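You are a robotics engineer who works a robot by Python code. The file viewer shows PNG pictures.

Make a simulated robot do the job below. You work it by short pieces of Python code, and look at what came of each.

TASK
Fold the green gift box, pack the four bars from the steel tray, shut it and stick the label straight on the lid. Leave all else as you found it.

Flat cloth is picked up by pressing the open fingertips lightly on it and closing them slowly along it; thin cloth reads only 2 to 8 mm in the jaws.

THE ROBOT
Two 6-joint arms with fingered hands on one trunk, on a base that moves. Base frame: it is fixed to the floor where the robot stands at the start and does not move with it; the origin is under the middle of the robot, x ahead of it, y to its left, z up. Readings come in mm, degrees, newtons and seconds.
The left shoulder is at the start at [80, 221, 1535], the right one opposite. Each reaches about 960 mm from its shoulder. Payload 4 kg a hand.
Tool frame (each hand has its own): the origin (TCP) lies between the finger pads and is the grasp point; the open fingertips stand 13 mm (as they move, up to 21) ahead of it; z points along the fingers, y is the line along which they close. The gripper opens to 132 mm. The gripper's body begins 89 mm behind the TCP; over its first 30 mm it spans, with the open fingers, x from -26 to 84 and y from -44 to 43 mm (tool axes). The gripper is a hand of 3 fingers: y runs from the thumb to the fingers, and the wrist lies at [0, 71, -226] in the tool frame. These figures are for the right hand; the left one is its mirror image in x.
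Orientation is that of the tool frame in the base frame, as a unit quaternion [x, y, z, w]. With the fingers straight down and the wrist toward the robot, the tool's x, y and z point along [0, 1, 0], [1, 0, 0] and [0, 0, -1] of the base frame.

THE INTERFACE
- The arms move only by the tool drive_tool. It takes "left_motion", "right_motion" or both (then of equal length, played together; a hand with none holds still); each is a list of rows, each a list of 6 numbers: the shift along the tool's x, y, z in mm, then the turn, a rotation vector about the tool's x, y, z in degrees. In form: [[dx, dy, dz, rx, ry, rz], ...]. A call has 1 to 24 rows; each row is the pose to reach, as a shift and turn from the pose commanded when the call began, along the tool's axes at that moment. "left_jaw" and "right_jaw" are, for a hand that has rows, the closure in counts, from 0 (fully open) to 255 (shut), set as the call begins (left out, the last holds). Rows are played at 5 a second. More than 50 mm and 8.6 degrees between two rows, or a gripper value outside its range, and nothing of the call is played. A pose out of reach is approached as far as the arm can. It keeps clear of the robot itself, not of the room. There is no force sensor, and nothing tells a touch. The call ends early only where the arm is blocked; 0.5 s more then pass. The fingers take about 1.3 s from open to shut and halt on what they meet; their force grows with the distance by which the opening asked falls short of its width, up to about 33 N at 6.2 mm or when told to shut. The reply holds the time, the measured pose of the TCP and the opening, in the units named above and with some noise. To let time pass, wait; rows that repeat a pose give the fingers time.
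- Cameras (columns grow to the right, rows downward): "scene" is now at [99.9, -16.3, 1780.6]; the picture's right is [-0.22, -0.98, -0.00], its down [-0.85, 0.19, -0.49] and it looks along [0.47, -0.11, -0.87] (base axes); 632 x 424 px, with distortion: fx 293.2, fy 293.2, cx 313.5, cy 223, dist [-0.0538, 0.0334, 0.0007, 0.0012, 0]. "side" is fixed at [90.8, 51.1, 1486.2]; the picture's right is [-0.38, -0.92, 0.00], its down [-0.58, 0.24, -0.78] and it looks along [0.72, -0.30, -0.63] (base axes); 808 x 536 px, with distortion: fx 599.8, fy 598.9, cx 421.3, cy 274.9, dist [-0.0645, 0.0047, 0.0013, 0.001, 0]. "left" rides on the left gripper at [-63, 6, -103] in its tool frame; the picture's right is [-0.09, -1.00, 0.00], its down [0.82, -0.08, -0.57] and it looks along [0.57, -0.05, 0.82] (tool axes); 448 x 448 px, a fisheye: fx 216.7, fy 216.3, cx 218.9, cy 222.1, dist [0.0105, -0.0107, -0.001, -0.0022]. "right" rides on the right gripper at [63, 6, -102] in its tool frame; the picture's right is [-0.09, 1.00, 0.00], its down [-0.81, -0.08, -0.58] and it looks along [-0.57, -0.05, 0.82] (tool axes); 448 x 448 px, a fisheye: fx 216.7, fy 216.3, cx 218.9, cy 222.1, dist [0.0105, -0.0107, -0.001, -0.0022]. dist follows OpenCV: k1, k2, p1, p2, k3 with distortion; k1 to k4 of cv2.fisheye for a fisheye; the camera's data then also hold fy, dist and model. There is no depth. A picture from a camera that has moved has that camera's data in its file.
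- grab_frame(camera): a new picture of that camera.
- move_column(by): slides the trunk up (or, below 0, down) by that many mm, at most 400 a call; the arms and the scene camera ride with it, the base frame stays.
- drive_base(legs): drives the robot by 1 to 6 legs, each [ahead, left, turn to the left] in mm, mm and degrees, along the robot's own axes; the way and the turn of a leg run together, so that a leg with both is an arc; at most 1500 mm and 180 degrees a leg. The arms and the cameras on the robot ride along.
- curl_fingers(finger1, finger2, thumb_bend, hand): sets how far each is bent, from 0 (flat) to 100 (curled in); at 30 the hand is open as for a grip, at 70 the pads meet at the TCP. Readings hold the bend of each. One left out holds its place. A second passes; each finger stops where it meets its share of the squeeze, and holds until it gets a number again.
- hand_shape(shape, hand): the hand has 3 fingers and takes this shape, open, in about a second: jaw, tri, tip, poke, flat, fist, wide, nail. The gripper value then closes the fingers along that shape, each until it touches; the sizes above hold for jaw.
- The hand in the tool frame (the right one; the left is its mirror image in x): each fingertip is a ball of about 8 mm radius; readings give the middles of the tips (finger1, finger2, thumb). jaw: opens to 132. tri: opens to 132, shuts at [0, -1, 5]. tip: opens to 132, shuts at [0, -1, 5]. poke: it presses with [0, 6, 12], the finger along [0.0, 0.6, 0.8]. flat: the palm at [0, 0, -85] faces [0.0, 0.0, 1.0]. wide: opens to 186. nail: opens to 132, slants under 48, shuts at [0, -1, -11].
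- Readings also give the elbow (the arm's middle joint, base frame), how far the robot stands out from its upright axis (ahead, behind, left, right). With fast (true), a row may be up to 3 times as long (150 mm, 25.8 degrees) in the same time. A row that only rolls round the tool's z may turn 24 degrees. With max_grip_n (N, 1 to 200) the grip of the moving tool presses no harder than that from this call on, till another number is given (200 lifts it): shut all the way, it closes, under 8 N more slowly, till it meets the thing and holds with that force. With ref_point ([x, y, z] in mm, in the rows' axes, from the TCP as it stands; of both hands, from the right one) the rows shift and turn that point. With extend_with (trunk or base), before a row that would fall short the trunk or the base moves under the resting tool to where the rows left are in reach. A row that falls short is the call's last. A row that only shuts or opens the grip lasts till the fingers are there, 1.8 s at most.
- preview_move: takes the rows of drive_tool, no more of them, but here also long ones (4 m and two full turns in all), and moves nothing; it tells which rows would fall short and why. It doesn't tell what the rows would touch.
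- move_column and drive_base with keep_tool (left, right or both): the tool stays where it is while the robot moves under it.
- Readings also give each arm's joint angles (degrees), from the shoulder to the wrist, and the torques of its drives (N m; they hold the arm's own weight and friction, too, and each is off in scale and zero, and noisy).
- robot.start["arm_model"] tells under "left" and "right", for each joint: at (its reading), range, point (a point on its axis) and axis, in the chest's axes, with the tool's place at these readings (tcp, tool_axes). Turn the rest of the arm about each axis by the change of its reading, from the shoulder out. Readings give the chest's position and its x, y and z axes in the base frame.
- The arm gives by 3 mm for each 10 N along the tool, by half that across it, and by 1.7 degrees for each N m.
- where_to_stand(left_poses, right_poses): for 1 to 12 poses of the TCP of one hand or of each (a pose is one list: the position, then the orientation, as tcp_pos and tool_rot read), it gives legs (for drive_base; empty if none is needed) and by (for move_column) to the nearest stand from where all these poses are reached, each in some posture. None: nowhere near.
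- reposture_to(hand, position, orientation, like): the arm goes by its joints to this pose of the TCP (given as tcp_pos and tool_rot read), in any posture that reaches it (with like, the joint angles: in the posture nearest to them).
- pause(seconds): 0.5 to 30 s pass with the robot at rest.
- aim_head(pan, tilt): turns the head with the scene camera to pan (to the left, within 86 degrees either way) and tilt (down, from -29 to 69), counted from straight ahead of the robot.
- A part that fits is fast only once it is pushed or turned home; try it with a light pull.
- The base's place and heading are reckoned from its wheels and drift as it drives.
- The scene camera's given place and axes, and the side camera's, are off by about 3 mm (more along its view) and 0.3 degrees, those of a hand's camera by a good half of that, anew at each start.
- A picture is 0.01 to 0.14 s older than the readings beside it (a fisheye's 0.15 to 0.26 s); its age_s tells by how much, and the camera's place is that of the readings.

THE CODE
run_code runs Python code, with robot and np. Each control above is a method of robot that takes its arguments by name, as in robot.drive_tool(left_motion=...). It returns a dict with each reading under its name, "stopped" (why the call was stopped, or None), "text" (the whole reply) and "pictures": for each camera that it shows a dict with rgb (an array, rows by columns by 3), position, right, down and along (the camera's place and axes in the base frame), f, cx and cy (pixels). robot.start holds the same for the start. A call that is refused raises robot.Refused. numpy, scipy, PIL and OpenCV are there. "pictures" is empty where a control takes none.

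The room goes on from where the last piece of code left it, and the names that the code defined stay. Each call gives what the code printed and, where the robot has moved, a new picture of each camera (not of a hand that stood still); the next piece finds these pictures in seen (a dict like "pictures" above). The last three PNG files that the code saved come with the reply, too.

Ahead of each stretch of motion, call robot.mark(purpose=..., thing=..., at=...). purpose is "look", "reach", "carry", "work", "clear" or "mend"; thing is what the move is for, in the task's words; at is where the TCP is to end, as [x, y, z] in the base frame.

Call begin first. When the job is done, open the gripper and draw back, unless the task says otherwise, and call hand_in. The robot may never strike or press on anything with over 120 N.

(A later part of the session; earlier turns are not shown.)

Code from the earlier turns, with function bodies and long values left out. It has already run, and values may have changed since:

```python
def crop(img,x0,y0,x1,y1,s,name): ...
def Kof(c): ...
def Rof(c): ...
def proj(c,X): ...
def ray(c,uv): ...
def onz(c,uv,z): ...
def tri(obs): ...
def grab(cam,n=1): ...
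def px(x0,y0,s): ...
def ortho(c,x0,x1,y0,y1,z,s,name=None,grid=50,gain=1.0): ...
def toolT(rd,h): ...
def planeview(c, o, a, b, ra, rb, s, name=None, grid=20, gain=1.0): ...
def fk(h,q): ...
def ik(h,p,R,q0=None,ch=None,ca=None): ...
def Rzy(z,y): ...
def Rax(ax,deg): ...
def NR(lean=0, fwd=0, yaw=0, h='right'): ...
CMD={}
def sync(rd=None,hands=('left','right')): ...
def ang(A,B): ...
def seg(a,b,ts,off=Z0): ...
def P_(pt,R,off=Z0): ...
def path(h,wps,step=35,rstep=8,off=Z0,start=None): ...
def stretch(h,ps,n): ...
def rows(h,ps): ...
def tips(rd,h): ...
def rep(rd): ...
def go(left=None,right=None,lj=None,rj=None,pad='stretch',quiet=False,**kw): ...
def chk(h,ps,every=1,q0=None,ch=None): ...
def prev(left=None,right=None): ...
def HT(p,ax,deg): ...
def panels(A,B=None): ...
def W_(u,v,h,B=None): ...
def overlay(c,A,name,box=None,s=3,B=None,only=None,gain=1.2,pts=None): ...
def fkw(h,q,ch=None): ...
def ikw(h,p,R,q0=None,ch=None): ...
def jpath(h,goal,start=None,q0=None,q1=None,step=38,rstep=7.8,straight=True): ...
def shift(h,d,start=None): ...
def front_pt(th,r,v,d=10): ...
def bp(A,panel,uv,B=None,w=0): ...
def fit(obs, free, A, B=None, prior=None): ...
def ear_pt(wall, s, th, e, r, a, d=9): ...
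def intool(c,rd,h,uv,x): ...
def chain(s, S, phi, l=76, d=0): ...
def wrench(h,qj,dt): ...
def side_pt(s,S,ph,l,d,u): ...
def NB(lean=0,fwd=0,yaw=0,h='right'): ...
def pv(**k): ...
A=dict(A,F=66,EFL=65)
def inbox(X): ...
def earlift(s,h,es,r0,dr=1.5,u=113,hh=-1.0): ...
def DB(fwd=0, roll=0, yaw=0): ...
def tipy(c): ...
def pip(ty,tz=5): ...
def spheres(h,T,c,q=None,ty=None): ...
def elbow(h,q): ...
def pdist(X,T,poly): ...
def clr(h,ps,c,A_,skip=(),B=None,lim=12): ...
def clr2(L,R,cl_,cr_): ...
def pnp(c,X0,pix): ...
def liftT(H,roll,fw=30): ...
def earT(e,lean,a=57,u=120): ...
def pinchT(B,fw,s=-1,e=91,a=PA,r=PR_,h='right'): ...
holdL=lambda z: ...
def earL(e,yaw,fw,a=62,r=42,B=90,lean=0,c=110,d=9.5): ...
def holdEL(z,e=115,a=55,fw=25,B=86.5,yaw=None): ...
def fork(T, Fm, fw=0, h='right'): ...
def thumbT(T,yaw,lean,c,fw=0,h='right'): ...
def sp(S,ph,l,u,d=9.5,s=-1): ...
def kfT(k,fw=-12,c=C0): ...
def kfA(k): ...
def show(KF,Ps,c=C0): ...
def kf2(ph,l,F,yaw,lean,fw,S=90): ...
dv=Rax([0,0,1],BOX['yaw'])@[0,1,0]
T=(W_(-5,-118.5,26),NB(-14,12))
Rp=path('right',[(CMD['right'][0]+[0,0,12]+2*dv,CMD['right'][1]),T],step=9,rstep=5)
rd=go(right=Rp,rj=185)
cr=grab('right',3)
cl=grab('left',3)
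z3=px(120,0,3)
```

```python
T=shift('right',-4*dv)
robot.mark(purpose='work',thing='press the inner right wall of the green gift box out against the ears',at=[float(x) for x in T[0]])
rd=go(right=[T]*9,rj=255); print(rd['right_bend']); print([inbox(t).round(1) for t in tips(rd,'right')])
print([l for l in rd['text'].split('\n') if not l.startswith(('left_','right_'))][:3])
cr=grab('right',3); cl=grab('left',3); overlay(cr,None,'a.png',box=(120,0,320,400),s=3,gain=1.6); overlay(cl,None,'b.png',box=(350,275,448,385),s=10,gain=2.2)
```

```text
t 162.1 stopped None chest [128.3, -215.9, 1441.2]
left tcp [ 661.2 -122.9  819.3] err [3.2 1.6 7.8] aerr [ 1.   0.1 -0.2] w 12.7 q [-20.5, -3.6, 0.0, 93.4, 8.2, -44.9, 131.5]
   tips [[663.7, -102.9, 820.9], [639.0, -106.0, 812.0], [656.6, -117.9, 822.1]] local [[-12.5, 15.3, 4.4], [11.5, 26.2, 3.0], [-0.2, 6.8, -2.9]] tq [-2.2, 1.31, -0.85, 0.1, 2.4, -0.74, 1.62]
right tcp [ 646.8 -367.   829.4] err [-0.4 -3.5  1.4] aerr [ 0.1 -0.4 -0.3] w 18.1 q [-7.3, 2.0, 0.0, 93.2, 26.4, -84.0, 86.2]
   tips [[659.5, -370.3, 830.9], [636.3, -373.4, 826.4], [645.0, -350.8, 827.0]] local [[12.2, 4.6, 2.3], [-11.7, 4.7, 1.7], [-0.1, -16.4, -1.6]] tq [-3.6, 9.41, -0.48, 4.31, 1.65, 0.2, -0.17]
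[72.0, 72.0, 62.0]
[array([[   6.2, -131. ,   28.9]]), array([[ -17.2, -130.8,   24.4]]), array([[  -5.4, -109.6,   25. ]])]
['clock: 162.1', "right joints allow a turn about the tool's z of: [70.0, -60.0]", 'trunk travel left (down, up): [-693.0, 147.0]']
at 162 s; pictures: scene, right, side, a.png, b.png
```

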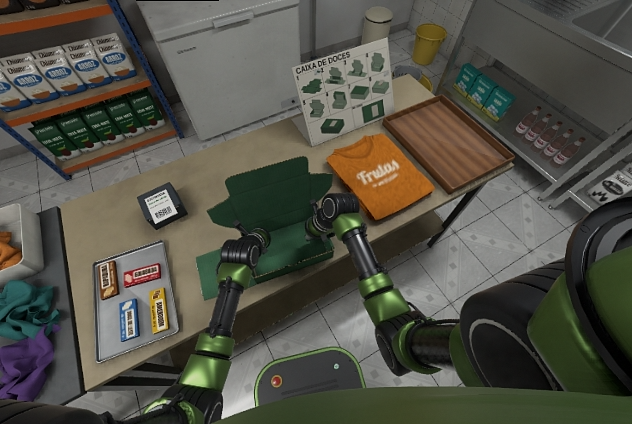

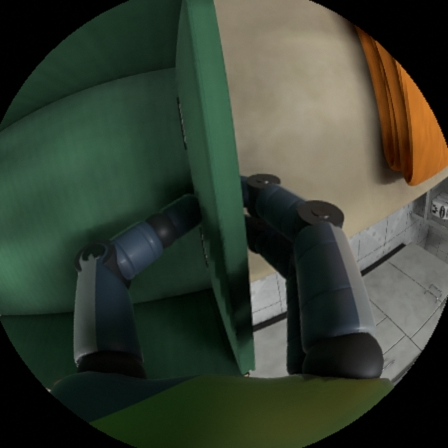

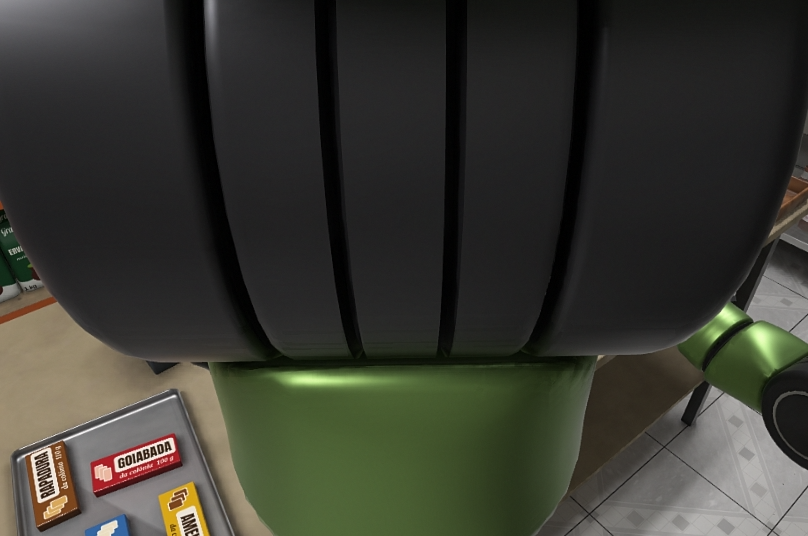

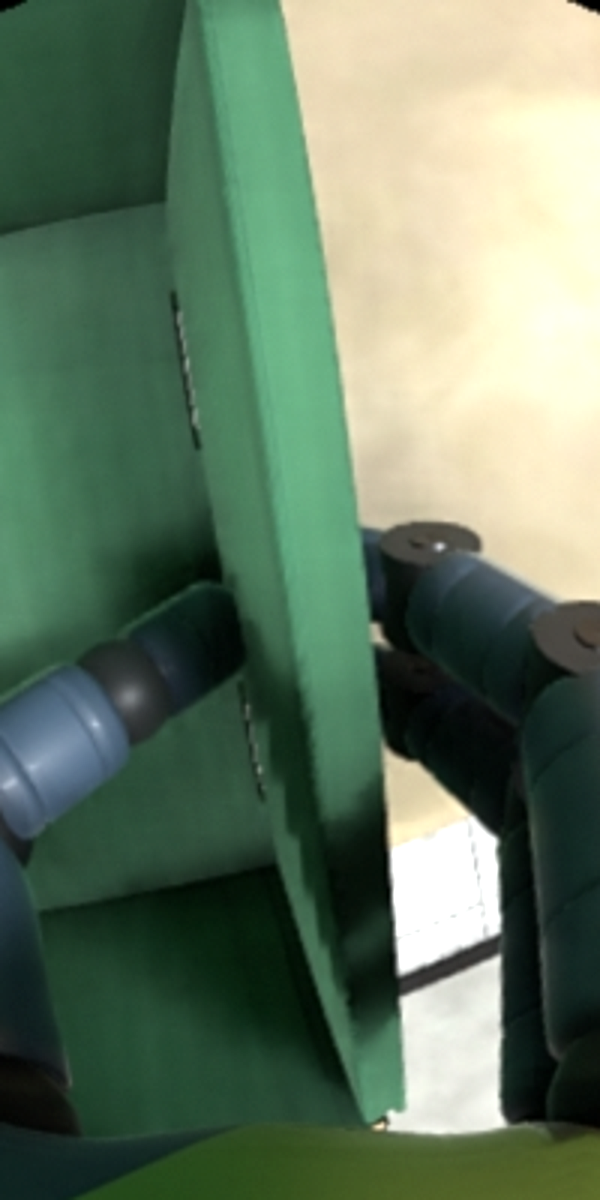

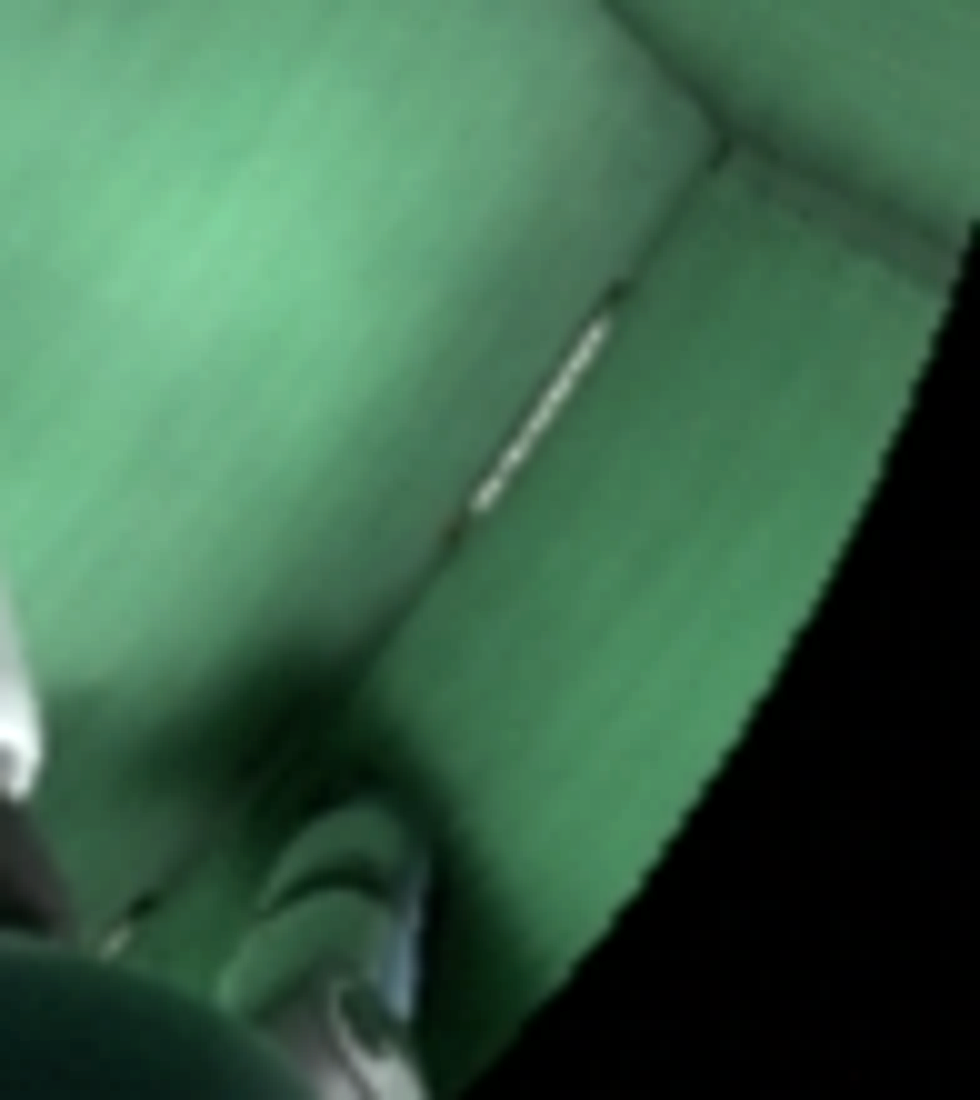

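```python
T0=CMD['right']; T=shift('right',[0,0,-9]-2*dv)
robot.mark(purpose='work',thing='press the right wall of the green gift box home',at=[float(x) for x in T[0]])
rd=go(right=[seg(T0,T,[.6])[0],T,T]); print([inbox(t).round(1) for t in tips(rd,'right')])
cr=grab('right',2); overlay(cr,None,'c.png',box=(140,60,260,300),s=5,gain=1.8)
T2=(W_(-5,-121,36),NB(-12,12))
robot.mark(purpose='clear',thing='right wall of the green gift box',at=[float(x) for x in T2[0]])
rd=go(right=[T0,T0]+seg(T0,T2,[.5,1]),rj=150); print([inbox(t).round(1) for t in tips(rd,'right')])
cr=grab('right',3); cl=grab('left',3); overlay(cr,None,'a.png',box=(120,0,320,400),s=3,gain=1.6); overlay(cl,None,'b.png',box=(350,275,448,385),s=10,gain=2.2)
```

```text
t 162.9 stopped None chest [126.2, -214.8, 1440.3]
left tcp [ 661.  -122.8  819.4] err [3.  1.7 7.9] aerr [ 0.9 -0.2 -0.4] w 12.5 q [-20.4, -3.6, 0.0, 93.1, 8.4, -44.5, 131.2]
   tips [[663.5, -102.8, 821.0], [638.9, -105.9, 812.0], [656.4, -117.7, 822.2]] local [[-12.5, 15.3, 4.4], [11.5, 26.2, 3.0], [-0.2, 6.8, -2.9]] tq [-2.2, 0.8, -0.79, 0.7, 2.29, -1.17, 1.74]
right tcp [ 647.3 -366.1  827.5] err [-0.2 -0.6  8.5] aerr [ 0.2 -0.7 -0.1] w 18.3 q [-7.2, 2.1, 0.0, 92.7, 26.5, -83.4, 85.7]
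   tips [[660.0, -369.4, 829.1], [636.8, -372.6, 824.4], [645.8, -351.7, 825.3]] local [[12.2, 4.6, 2.3], [-11.7, 4.7, 1.7], [0.0, -14.6, -1.3]] tq [-2.17, 4.31, -0.84, -1.13, 0.86, 0.31, -0.23]
[array([[   6.8, -130.1,   27.1]]), array([[ -16.6, -130. ,   22.4]]), array([[  -4.8, -110.6,   23.3]])]
t 164.3 stopped None chest [128.1, -213.8, 1440.3]
left tcp [ 661.2 -123.   819.3] err [3.2 1.5 7.8] aerr [ 0.8  0.3 -0.2] w 12.7 q [-20.5, -3.6, 0.0, 93.4, 8.2, -44.9, 131.6]
   tips [[663.7, -103.0, 820.9], [639.0, -106.2, 812.1], [656.6, -118.0, 822.1]] local [[-12.5, 15.3, 4.4], [11.5, 26.2, 3.0], [-0.2, 6.8, -2.9]] tq [-1.13, 1.54, -0.73, -0.12, 1.97, -0.71, 1.44]
right tcp [ 646.3 -363.3  838.3] err [-0.7 -1.3  0.3] aerr [0.  0.1 0.1] w 71.9 q [-6.5, 2.2, 0.0, 94.5, 28.5, -86.2, 85.9]
   tips [[662.3, -396.5, 843.2], [639.5, -399.2, 837.4], [642.0, -308.1, 824.3]] local [[11.9, 34.9, 4.8], [-11.7, 34.2, 5.7], [0.5, -57.1, 2.7]] tq [-0.44, 11.37, -0.44, 5.56, 0.26, 0.12, -0.11]
[array([[   5.3, -157.3,   41.2]]), array([[ -17.6, -156.8,   35.4]]), array([[ -2.5, -66.9,  22.3]])]
at 165 s; pictures: scene, right, side, c.png, a.png, b.png
```

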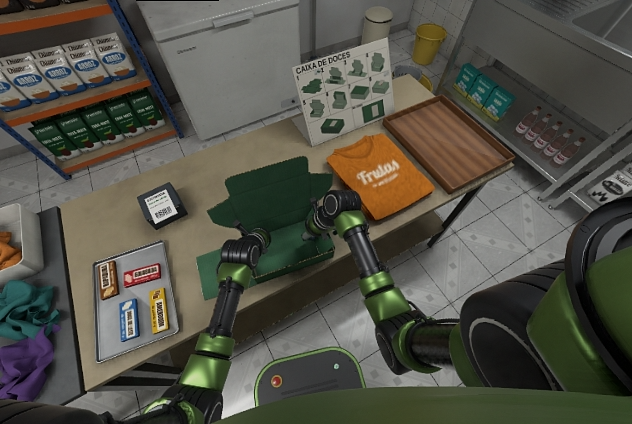

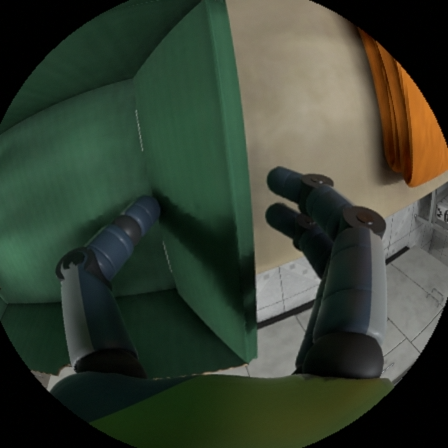

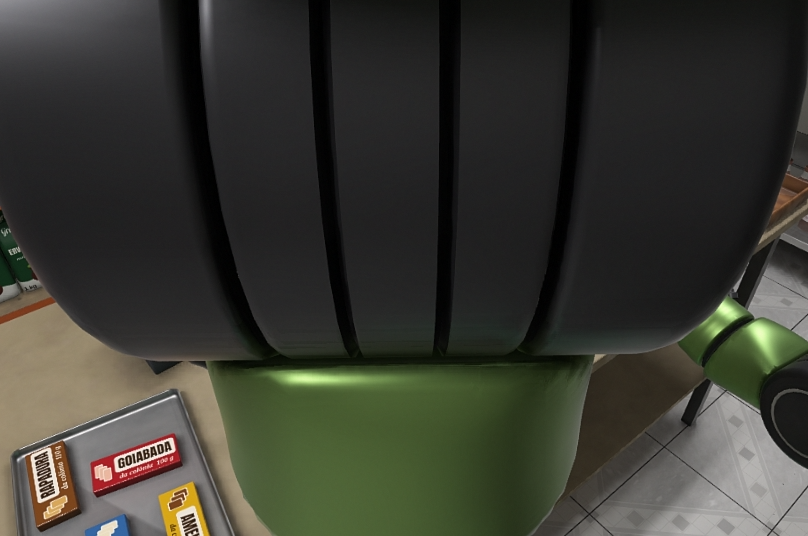

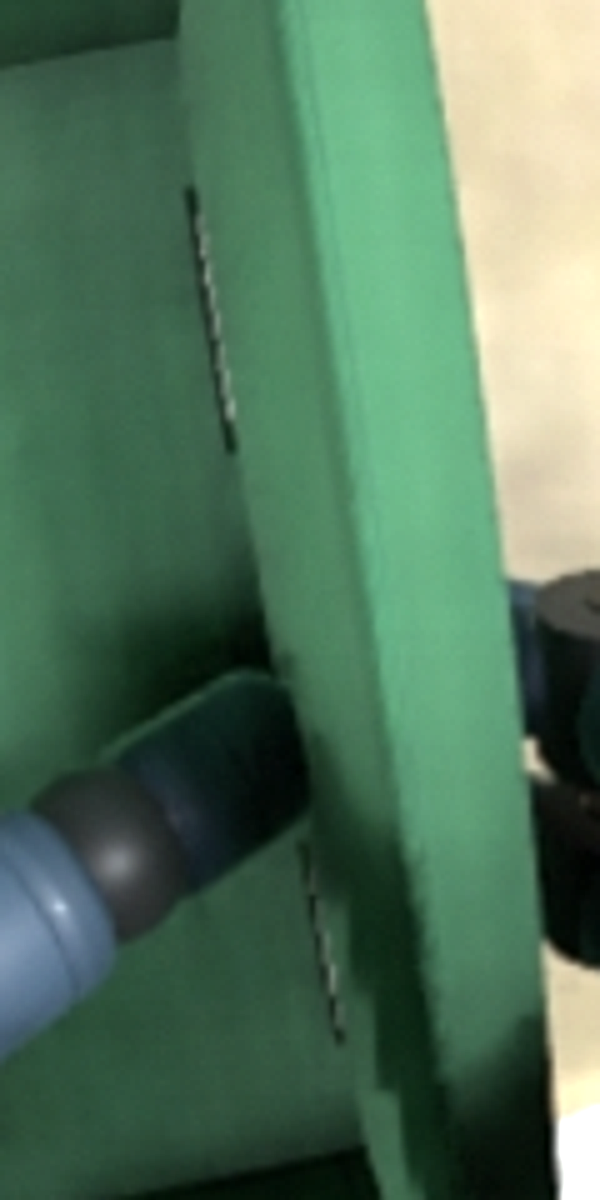

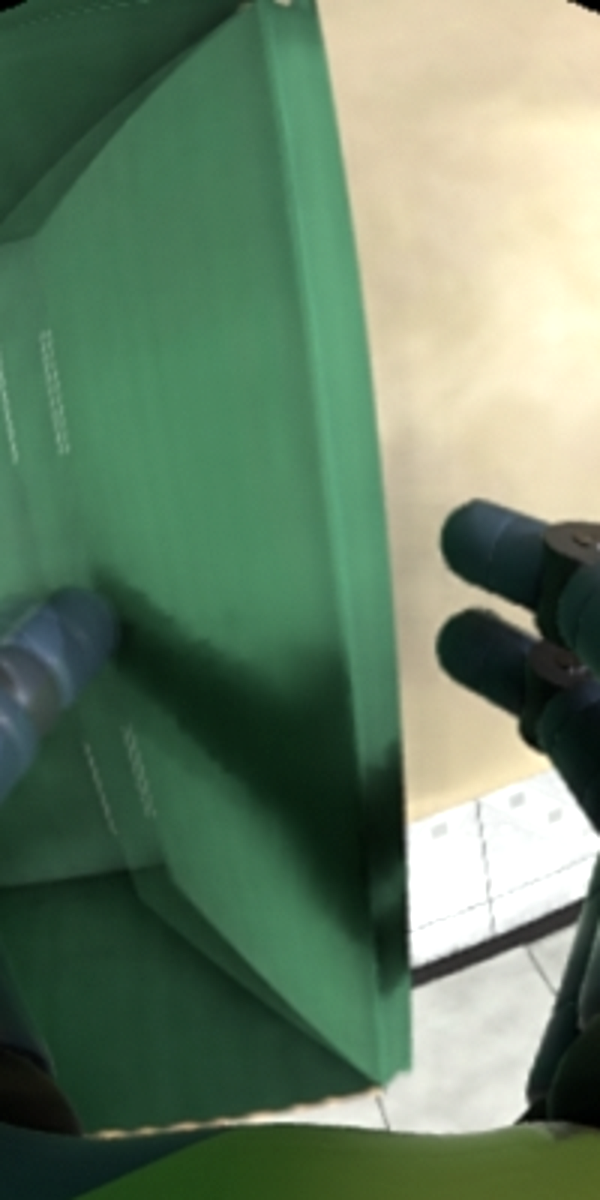

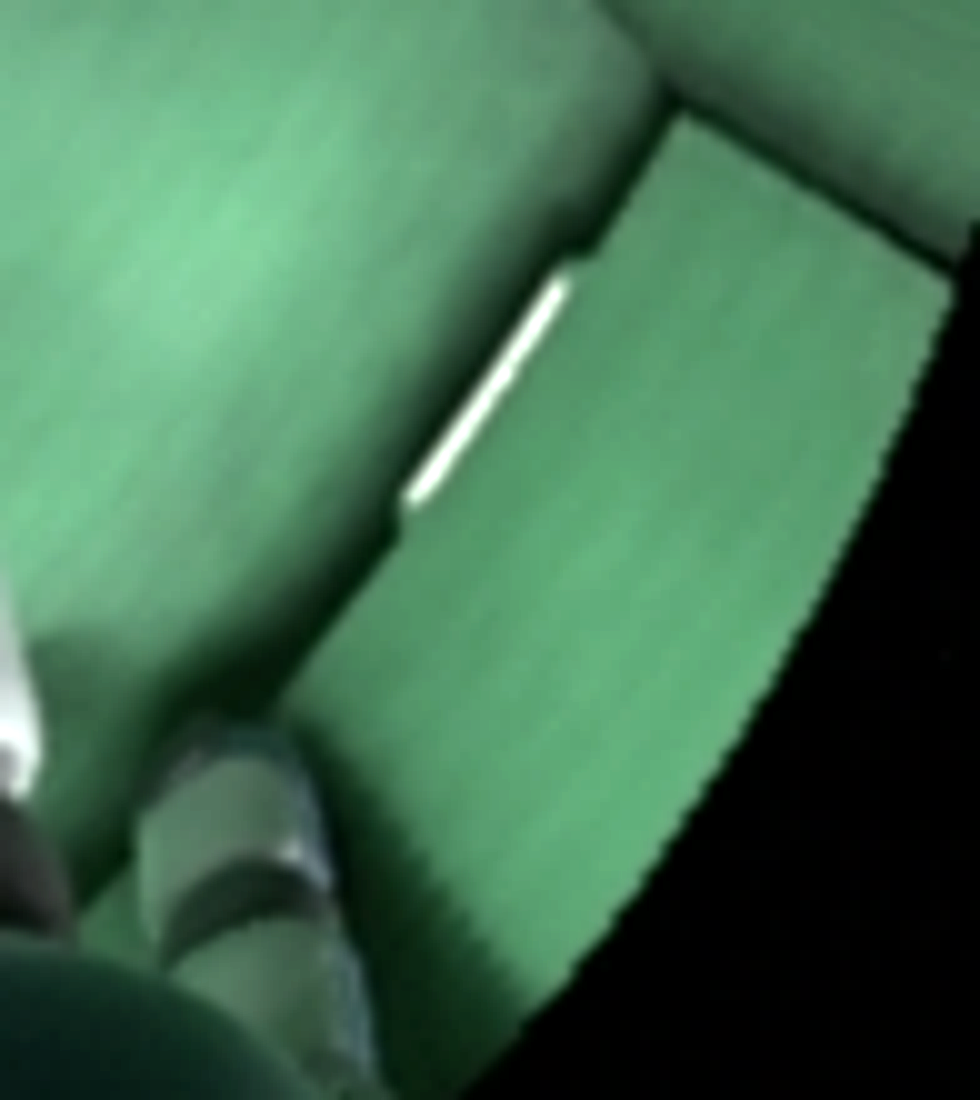

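```python
T1=(W_(-5,-121,29),NB(7,12))
robot.mark(purpose='work',thing='press the inner right wall of the green gift box out against the ears',at=[float(x) for x in T1[0]])
Rp=path('right',[T1],rstep=6); 
rd=go(right=Rp+[T1]*7,rj=255); print([inbox(t).round(1) for t in tips(rd,'right')],rd['right_bend'])
cl=grab('left',3); overlay(cl,None,'b.png',box=(350,275,448,385),s=10,gain=2.2)
```

```text
t 168.1 stopped None chest [129.7, -217.3, 1439.1]
left tcp [ 660.9 -124.   820. ] err [2.9 0.5 8.5] aerr [ 1.1  0.1 -0.4] w 12.7 q [-20.4, -3.7, 0.0, 93.4, 8.3, -44.9, 131.3]
   tips [[663.5, -104.0, 821.7], [638.8, -107.1, 812.8], [656.3, -119.0, 822.8]] local [[-12.5, 15.3, 4.4], [11.5, 26.2, 3.0], [-0.2, 6.8, -2.9]] tq [-3.81, 1.72, -0.76, 0.24, 3.08, -0.6, 1.78]
right tcp [ 646.4 -369.   830.9] err [-0.6 -7.  -0.1] aerr [-0.5 -0.  -0.2] w 18.2 q [4.3, 4.3, 0.0, 87.7, 47.7, -92.3, 74.2]
   tips [[659.2, -370.5, 830.3], [635.7, -373.1, 824.8], [642.6, -345.5, 833.1]] local [[12.1, 3.6, 2.8], [-12.2, 3.0, 3.3], [-0.1, -23.9, 0.4]] tq [-8.38, 9.98, -0.62, 5.61, 4.19, -0.5, -0.24]
[array([[   5.9, -131.1,   28.3]]), array([[ -17.8, -130.4,   22.8]]), array([[  -7.1, -104. ,   31.1]])] [73.0, 72.0, 58.0]
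at 168 s; pictures: scene, right, side, b.png
```

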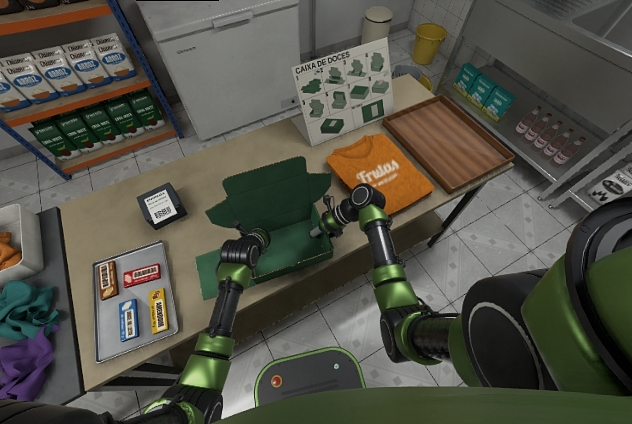

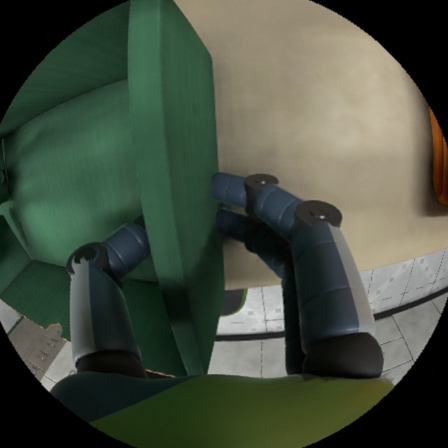

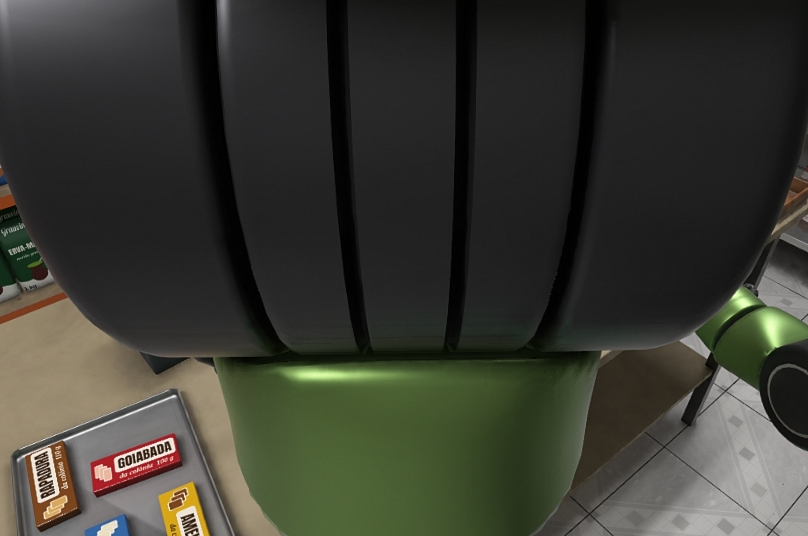

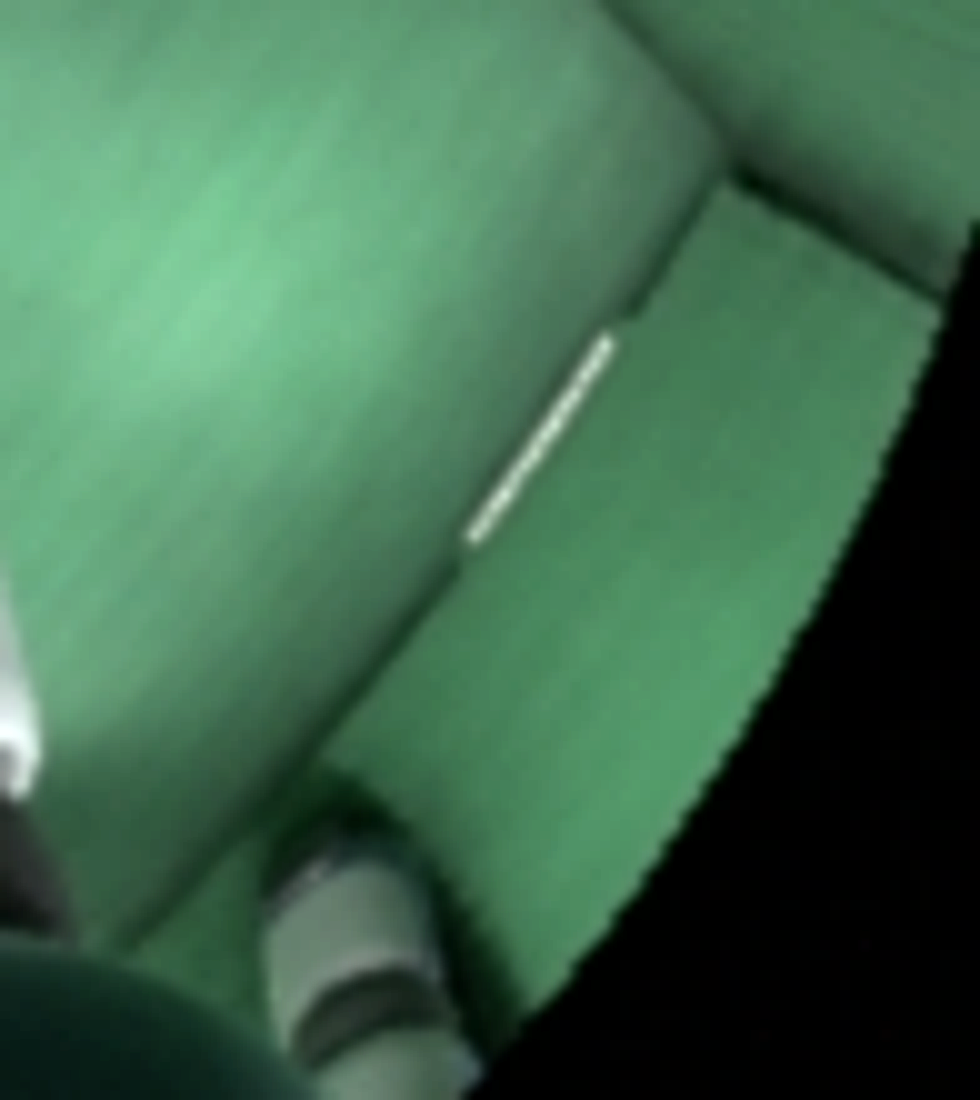

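```python
T2=(W_(-5,-133,26),NB(-3,12))
Rp=seg(CMD['right'],T2,[.33,.66,1,1])
rd=go(right=Rp); print([inbox(t).round(1) for t in tips(rd,'right')],rd['right_bend'])
cl=grab('left',3); overlay(cl,None,'b.png',box=(350,275,448,385),s=10,gain=2.2)
```

```text
t 169.1 stopped None chest [128.4, -213.8, 1440.2]
left tcp [ 660.8 -124.   820. ] err [2.8 0.5 8.5] aerr [ 0.7  0.1 -0.2] w 12.9 q [-20.6, -3.6, 0.0, 93.4, 8.2, -44.8, 131.7]
   tips [[663.3, -104.0, 821.5], [638.6, -107.2, 812.7], [656.2, -119.0, 822.8]] local [[-12.5, 15.3, 4.4], [11.5, 26.2, 3.0], [-0.2, 6.8, -2.9]] tq [0.53, 0.86, -0.81, -0.35, 1.43, -0.87, 1.34]
right tcp [ 649.2 -372.9  826.4] err [ 0.5  1.  -1.6] aerr [ 0.3 -0.1  0.1] w 17.0 q [0.4, 3.0, 0.0, 90.6, 38.7, -88.6, 78.0]
   tips [[660.9, -369.7, 827.3], [638.3, -373.4, 820.0], [646.2, -348.5, 824.0]] local [[11.9, -1.6, 1.6], [-12.0, -1.2, 3.9], [-0.1, -24.7, 1.3]] tq [0.97, 11.82, -0.67, 6.12, -0.64, 0.29, -0.07]
[array([[   7.6, -130.5,   25.3]]), array([[ -15.3, -131.1,   18. ]]), array([[  -4. , -107.5,   22. ]])] [74.0, 74.0, 57.0]
at 169 s; pictures: scene, right, side, b.png
```

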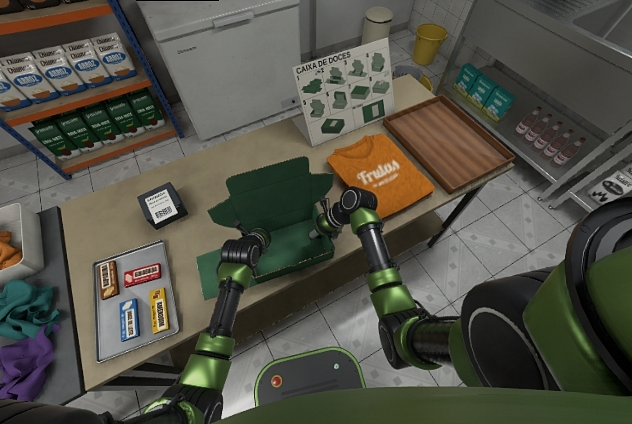

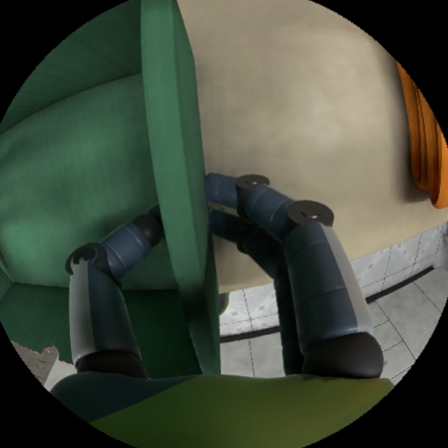

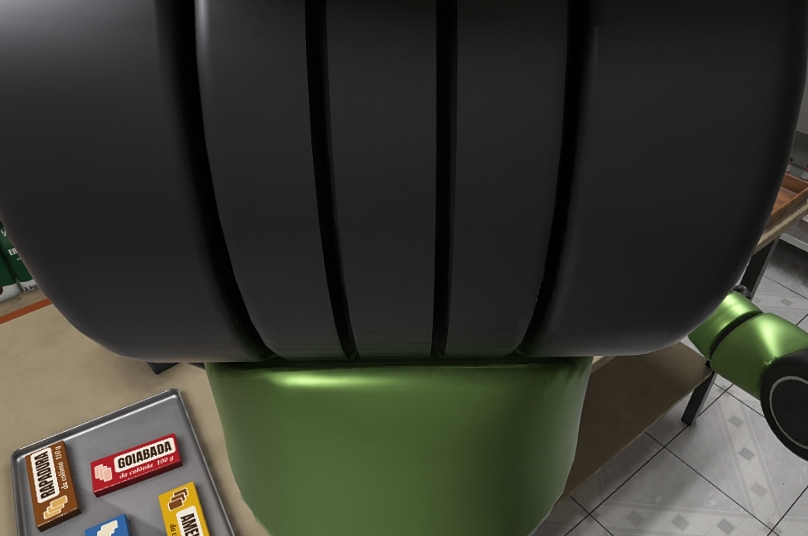

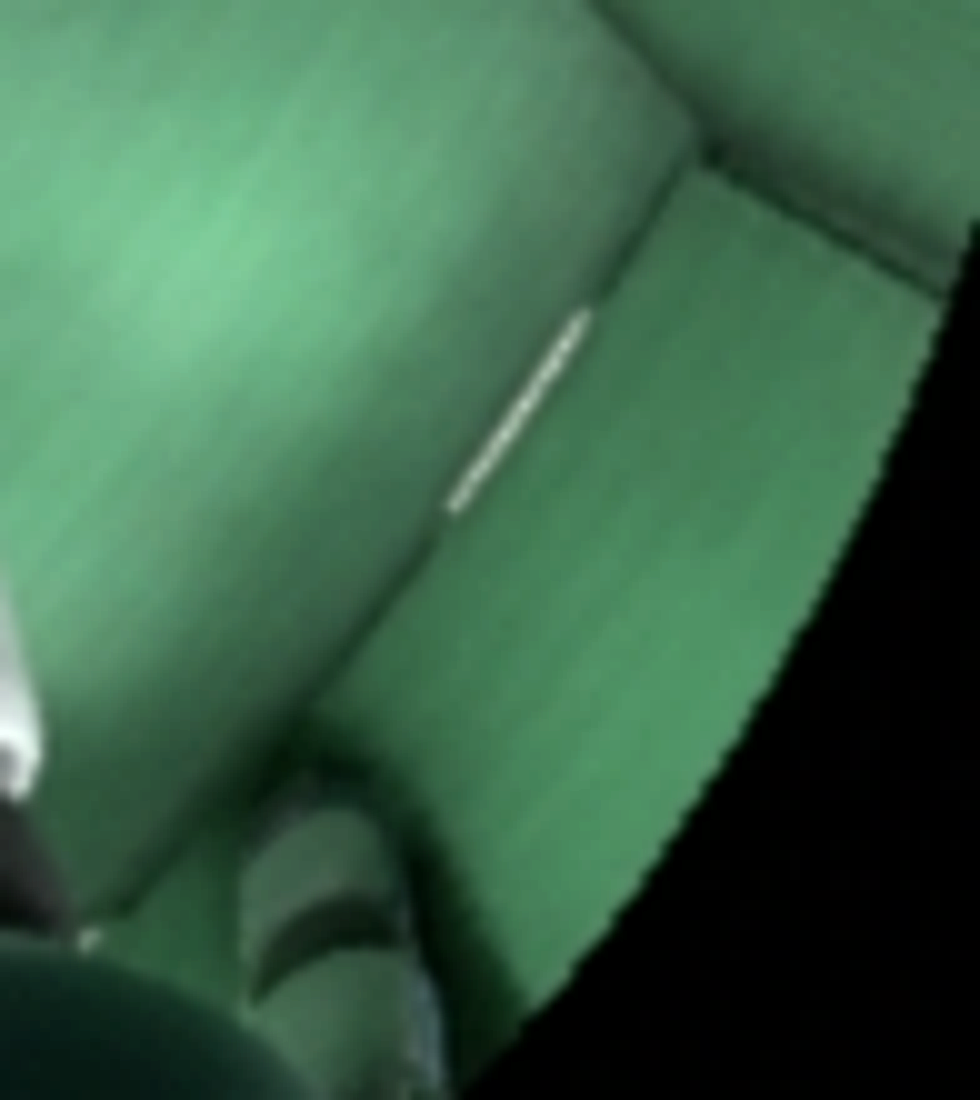

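```python
T3=(W_(-5,-136,25),NB(-14,12))
rd=go(right=seg(CMD['right'],T3,[.33,.66,1,1])); print([inbox(t).round(1) for t in tips(rd,'right')],rd['right_bend'])
cl=grab('left',3); overlay(cl,None,'b.png',box=(350,275,448,385),s=10,gain=2.2)
cr=grab('right',3); overlay(cr,None,'c.png',box=(130,60,250,300),s=5,gain=1.8)
```

```text
t 170.2 stopped None chest [128.1, -213.4, 1440.3]
left tcp [ 660.8 -124.3  820.1] err [2.8 0.2 8.6] aerr [ 0.6  0.1 -0.2] w 12.9 q [-20.6, -3.6, 0.0, 93.3, 8.2, -44.8, 131.7]
   tips [[663.3, -104.3, 821.6], [638.6, -107.5, 812.7], [656.2, -119.3, 822.9]] local [[-12.5, 15.3, 4.4], [11.5, 26.2, 3.0], [-0.2, 6.8, -2.9]] tq [1.26, 0.89, -0.62, -0.61, 1.47, -0.9, 1.24]
right tcp [ 648.9 -376.7  827.6] err [-0.2  0.2  0.6] aerr [0.7 0.2 0.2] w 13.7 q [-5.5, 2.2, 0.0, 92.8, 27.4, -85.1, 84.4]
   tips [[660.3, -372.5, 825.4], [638.4, -374.9, 820.6], [646.6, -354.4, 821.8]] local [[11.2, -3.6, 3.9], [-11.4, -4.3, 3.9], [-0.4, -23.2, 0.6]] tq [1.93, 9.66, -0.6, 5.48, -1.42, 0.4, -0.04]
[array([[   6.7, -133.2,   23.4]]), array([[ -15.3, -132.5,   18.6]]), array([[  -4.4, -113.3,   19.8]])] [75.0, 74.0, 57.0]
at 170 s; pictures: scene, right, side, b.png, c.png
```

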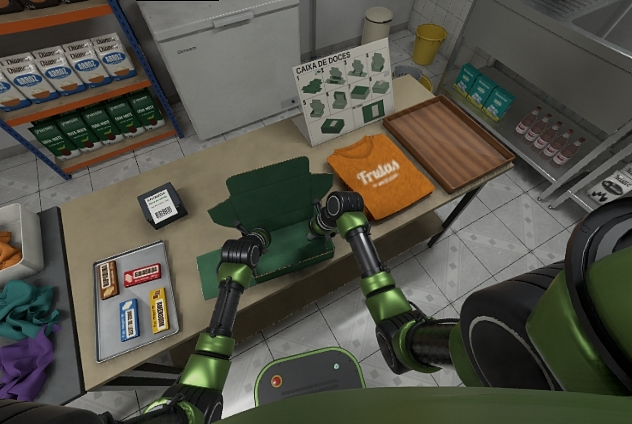

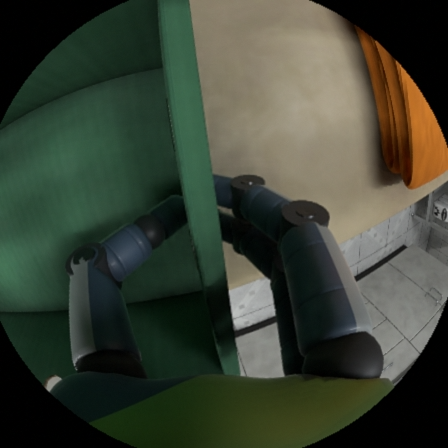

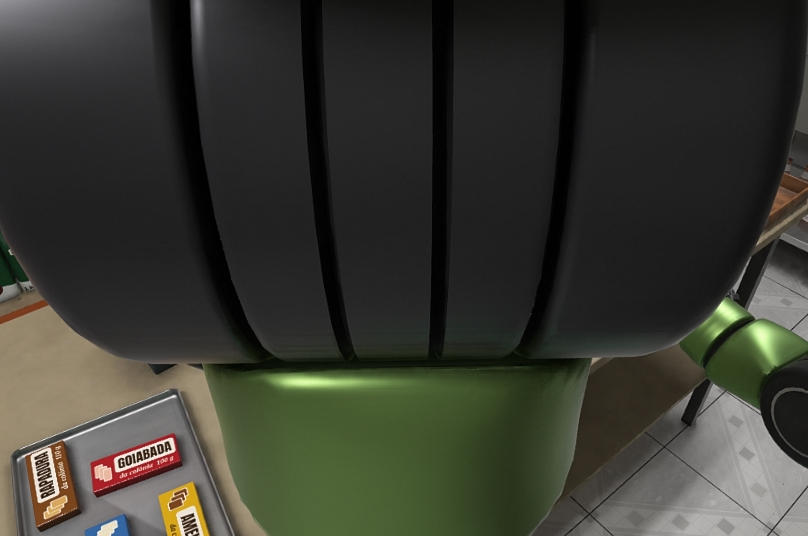

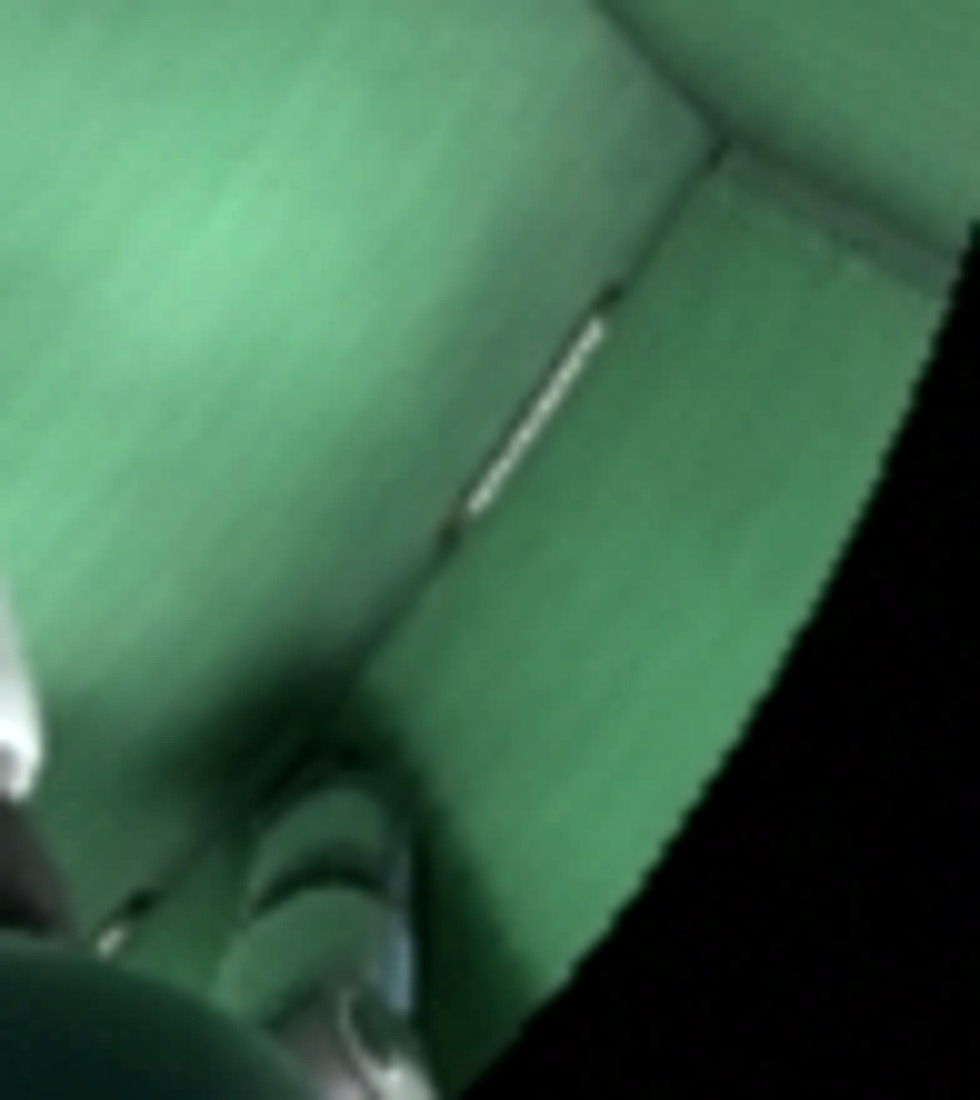

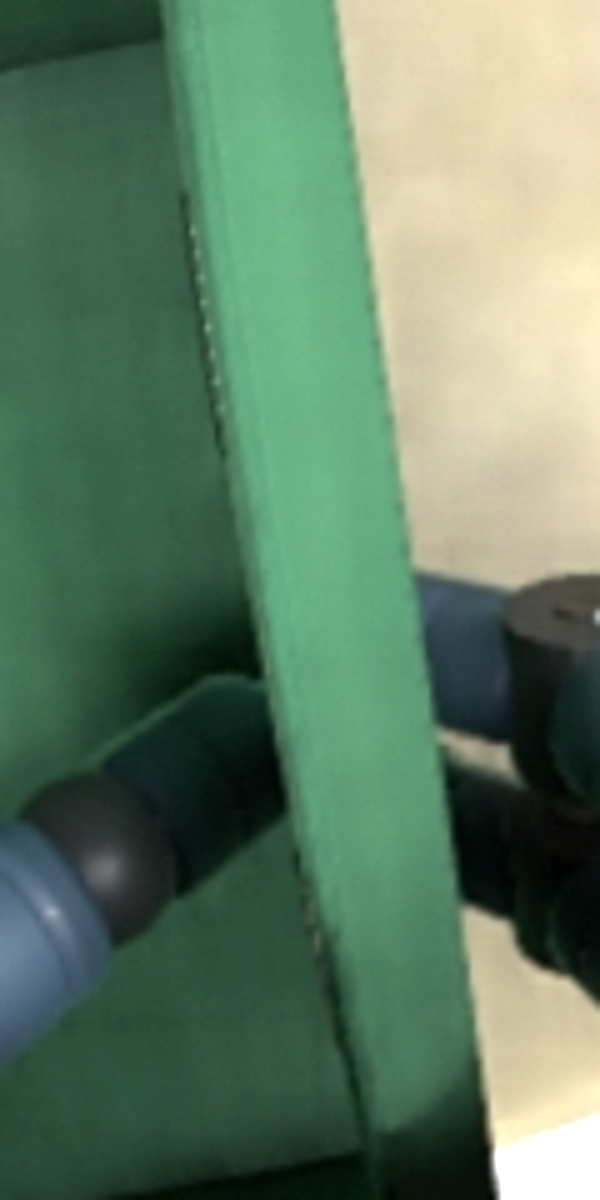

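```python
T4=(W_(-5,-136,9),NB(-17,12))
robot.mark(purpose='work',thing='press the inner right wall of the green gift box down into its slots',at=[float(x) for x in T4[0]])
rd=go(right=seg(CMD['right'],T4,[.33,.66,1,1])); print([inbox(t).round(1) for t in tips(rd,'right')],rd['right_bend'])
print([l for l in rd['text'].split('\n') if not l.startswith(('left_','right_'))][:3])
cl=grab('left',3); overlay(cl,None,'b.png',box=(350,275,448,385),s=10,gain=2.2)
cr=grab('right',3); overlay(cr,None,'c.png',box=(130,60,250,300),s=5,gain=1.8)
```

```text
t 171.2 stopped None chest [124.8, -213.5, 1440.3]
left tcp [ 660.  -122.7  820.9] err [2.  1.8 9.4] aerr [ 0.7 -0.4 -0.3] w 12.8 q [-20.5, -3.5, 0.0, 92.9, 8.5, -44.2, 131.2]
   tips [[662.5, -102.7, 822.4], [638.7, -106.7, 813.2], [655.4, -117.6, 823.6]] local [[-12.5, 15.3, 4.4], [11.4, 25.0, 3.2], [-0.2, 6.8, -2.9]] tq [0.16, 0.04, -0.6, 0.75, 1.75, -1.48, 1.57]
right tcp [ 649.2 -374.6  826. ] err [ 0.1  2.3 15. ] aerr [ 1.1 -0.8  0. ] w 13.8 q [-7.2, 2.0, 0.0, 92.3, 24.5, -82.7, 85.6]
   tips [[661.7, -372.1, 825.6], [638.1, -374.6, 819.3], [647.7, -354.1, 820.9]] local [[12.3, -1.6, 2.9], [-12.2, -2.6, 3.5], [0.1, -21.2, -0.6]] tq [0.45, -0.29, -0.72, -5.2, -1.12, 0.03, 0.03]
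[array([[   8.1, -133.1,   23.6]]), array([[ -15.6, -132.2,   17.3]]), array([[  -3.2, -113.2,   18.9]])] [74.0, 74.0, 57.0]
['clock: 171.2', "right joints allow a turn about the tool's z of: [70.0, -70.0]", 'trunk travel left (down, up): [-693.0, 147.0]']
at 171 s; pictures: scene, side, b.png, c.png
```

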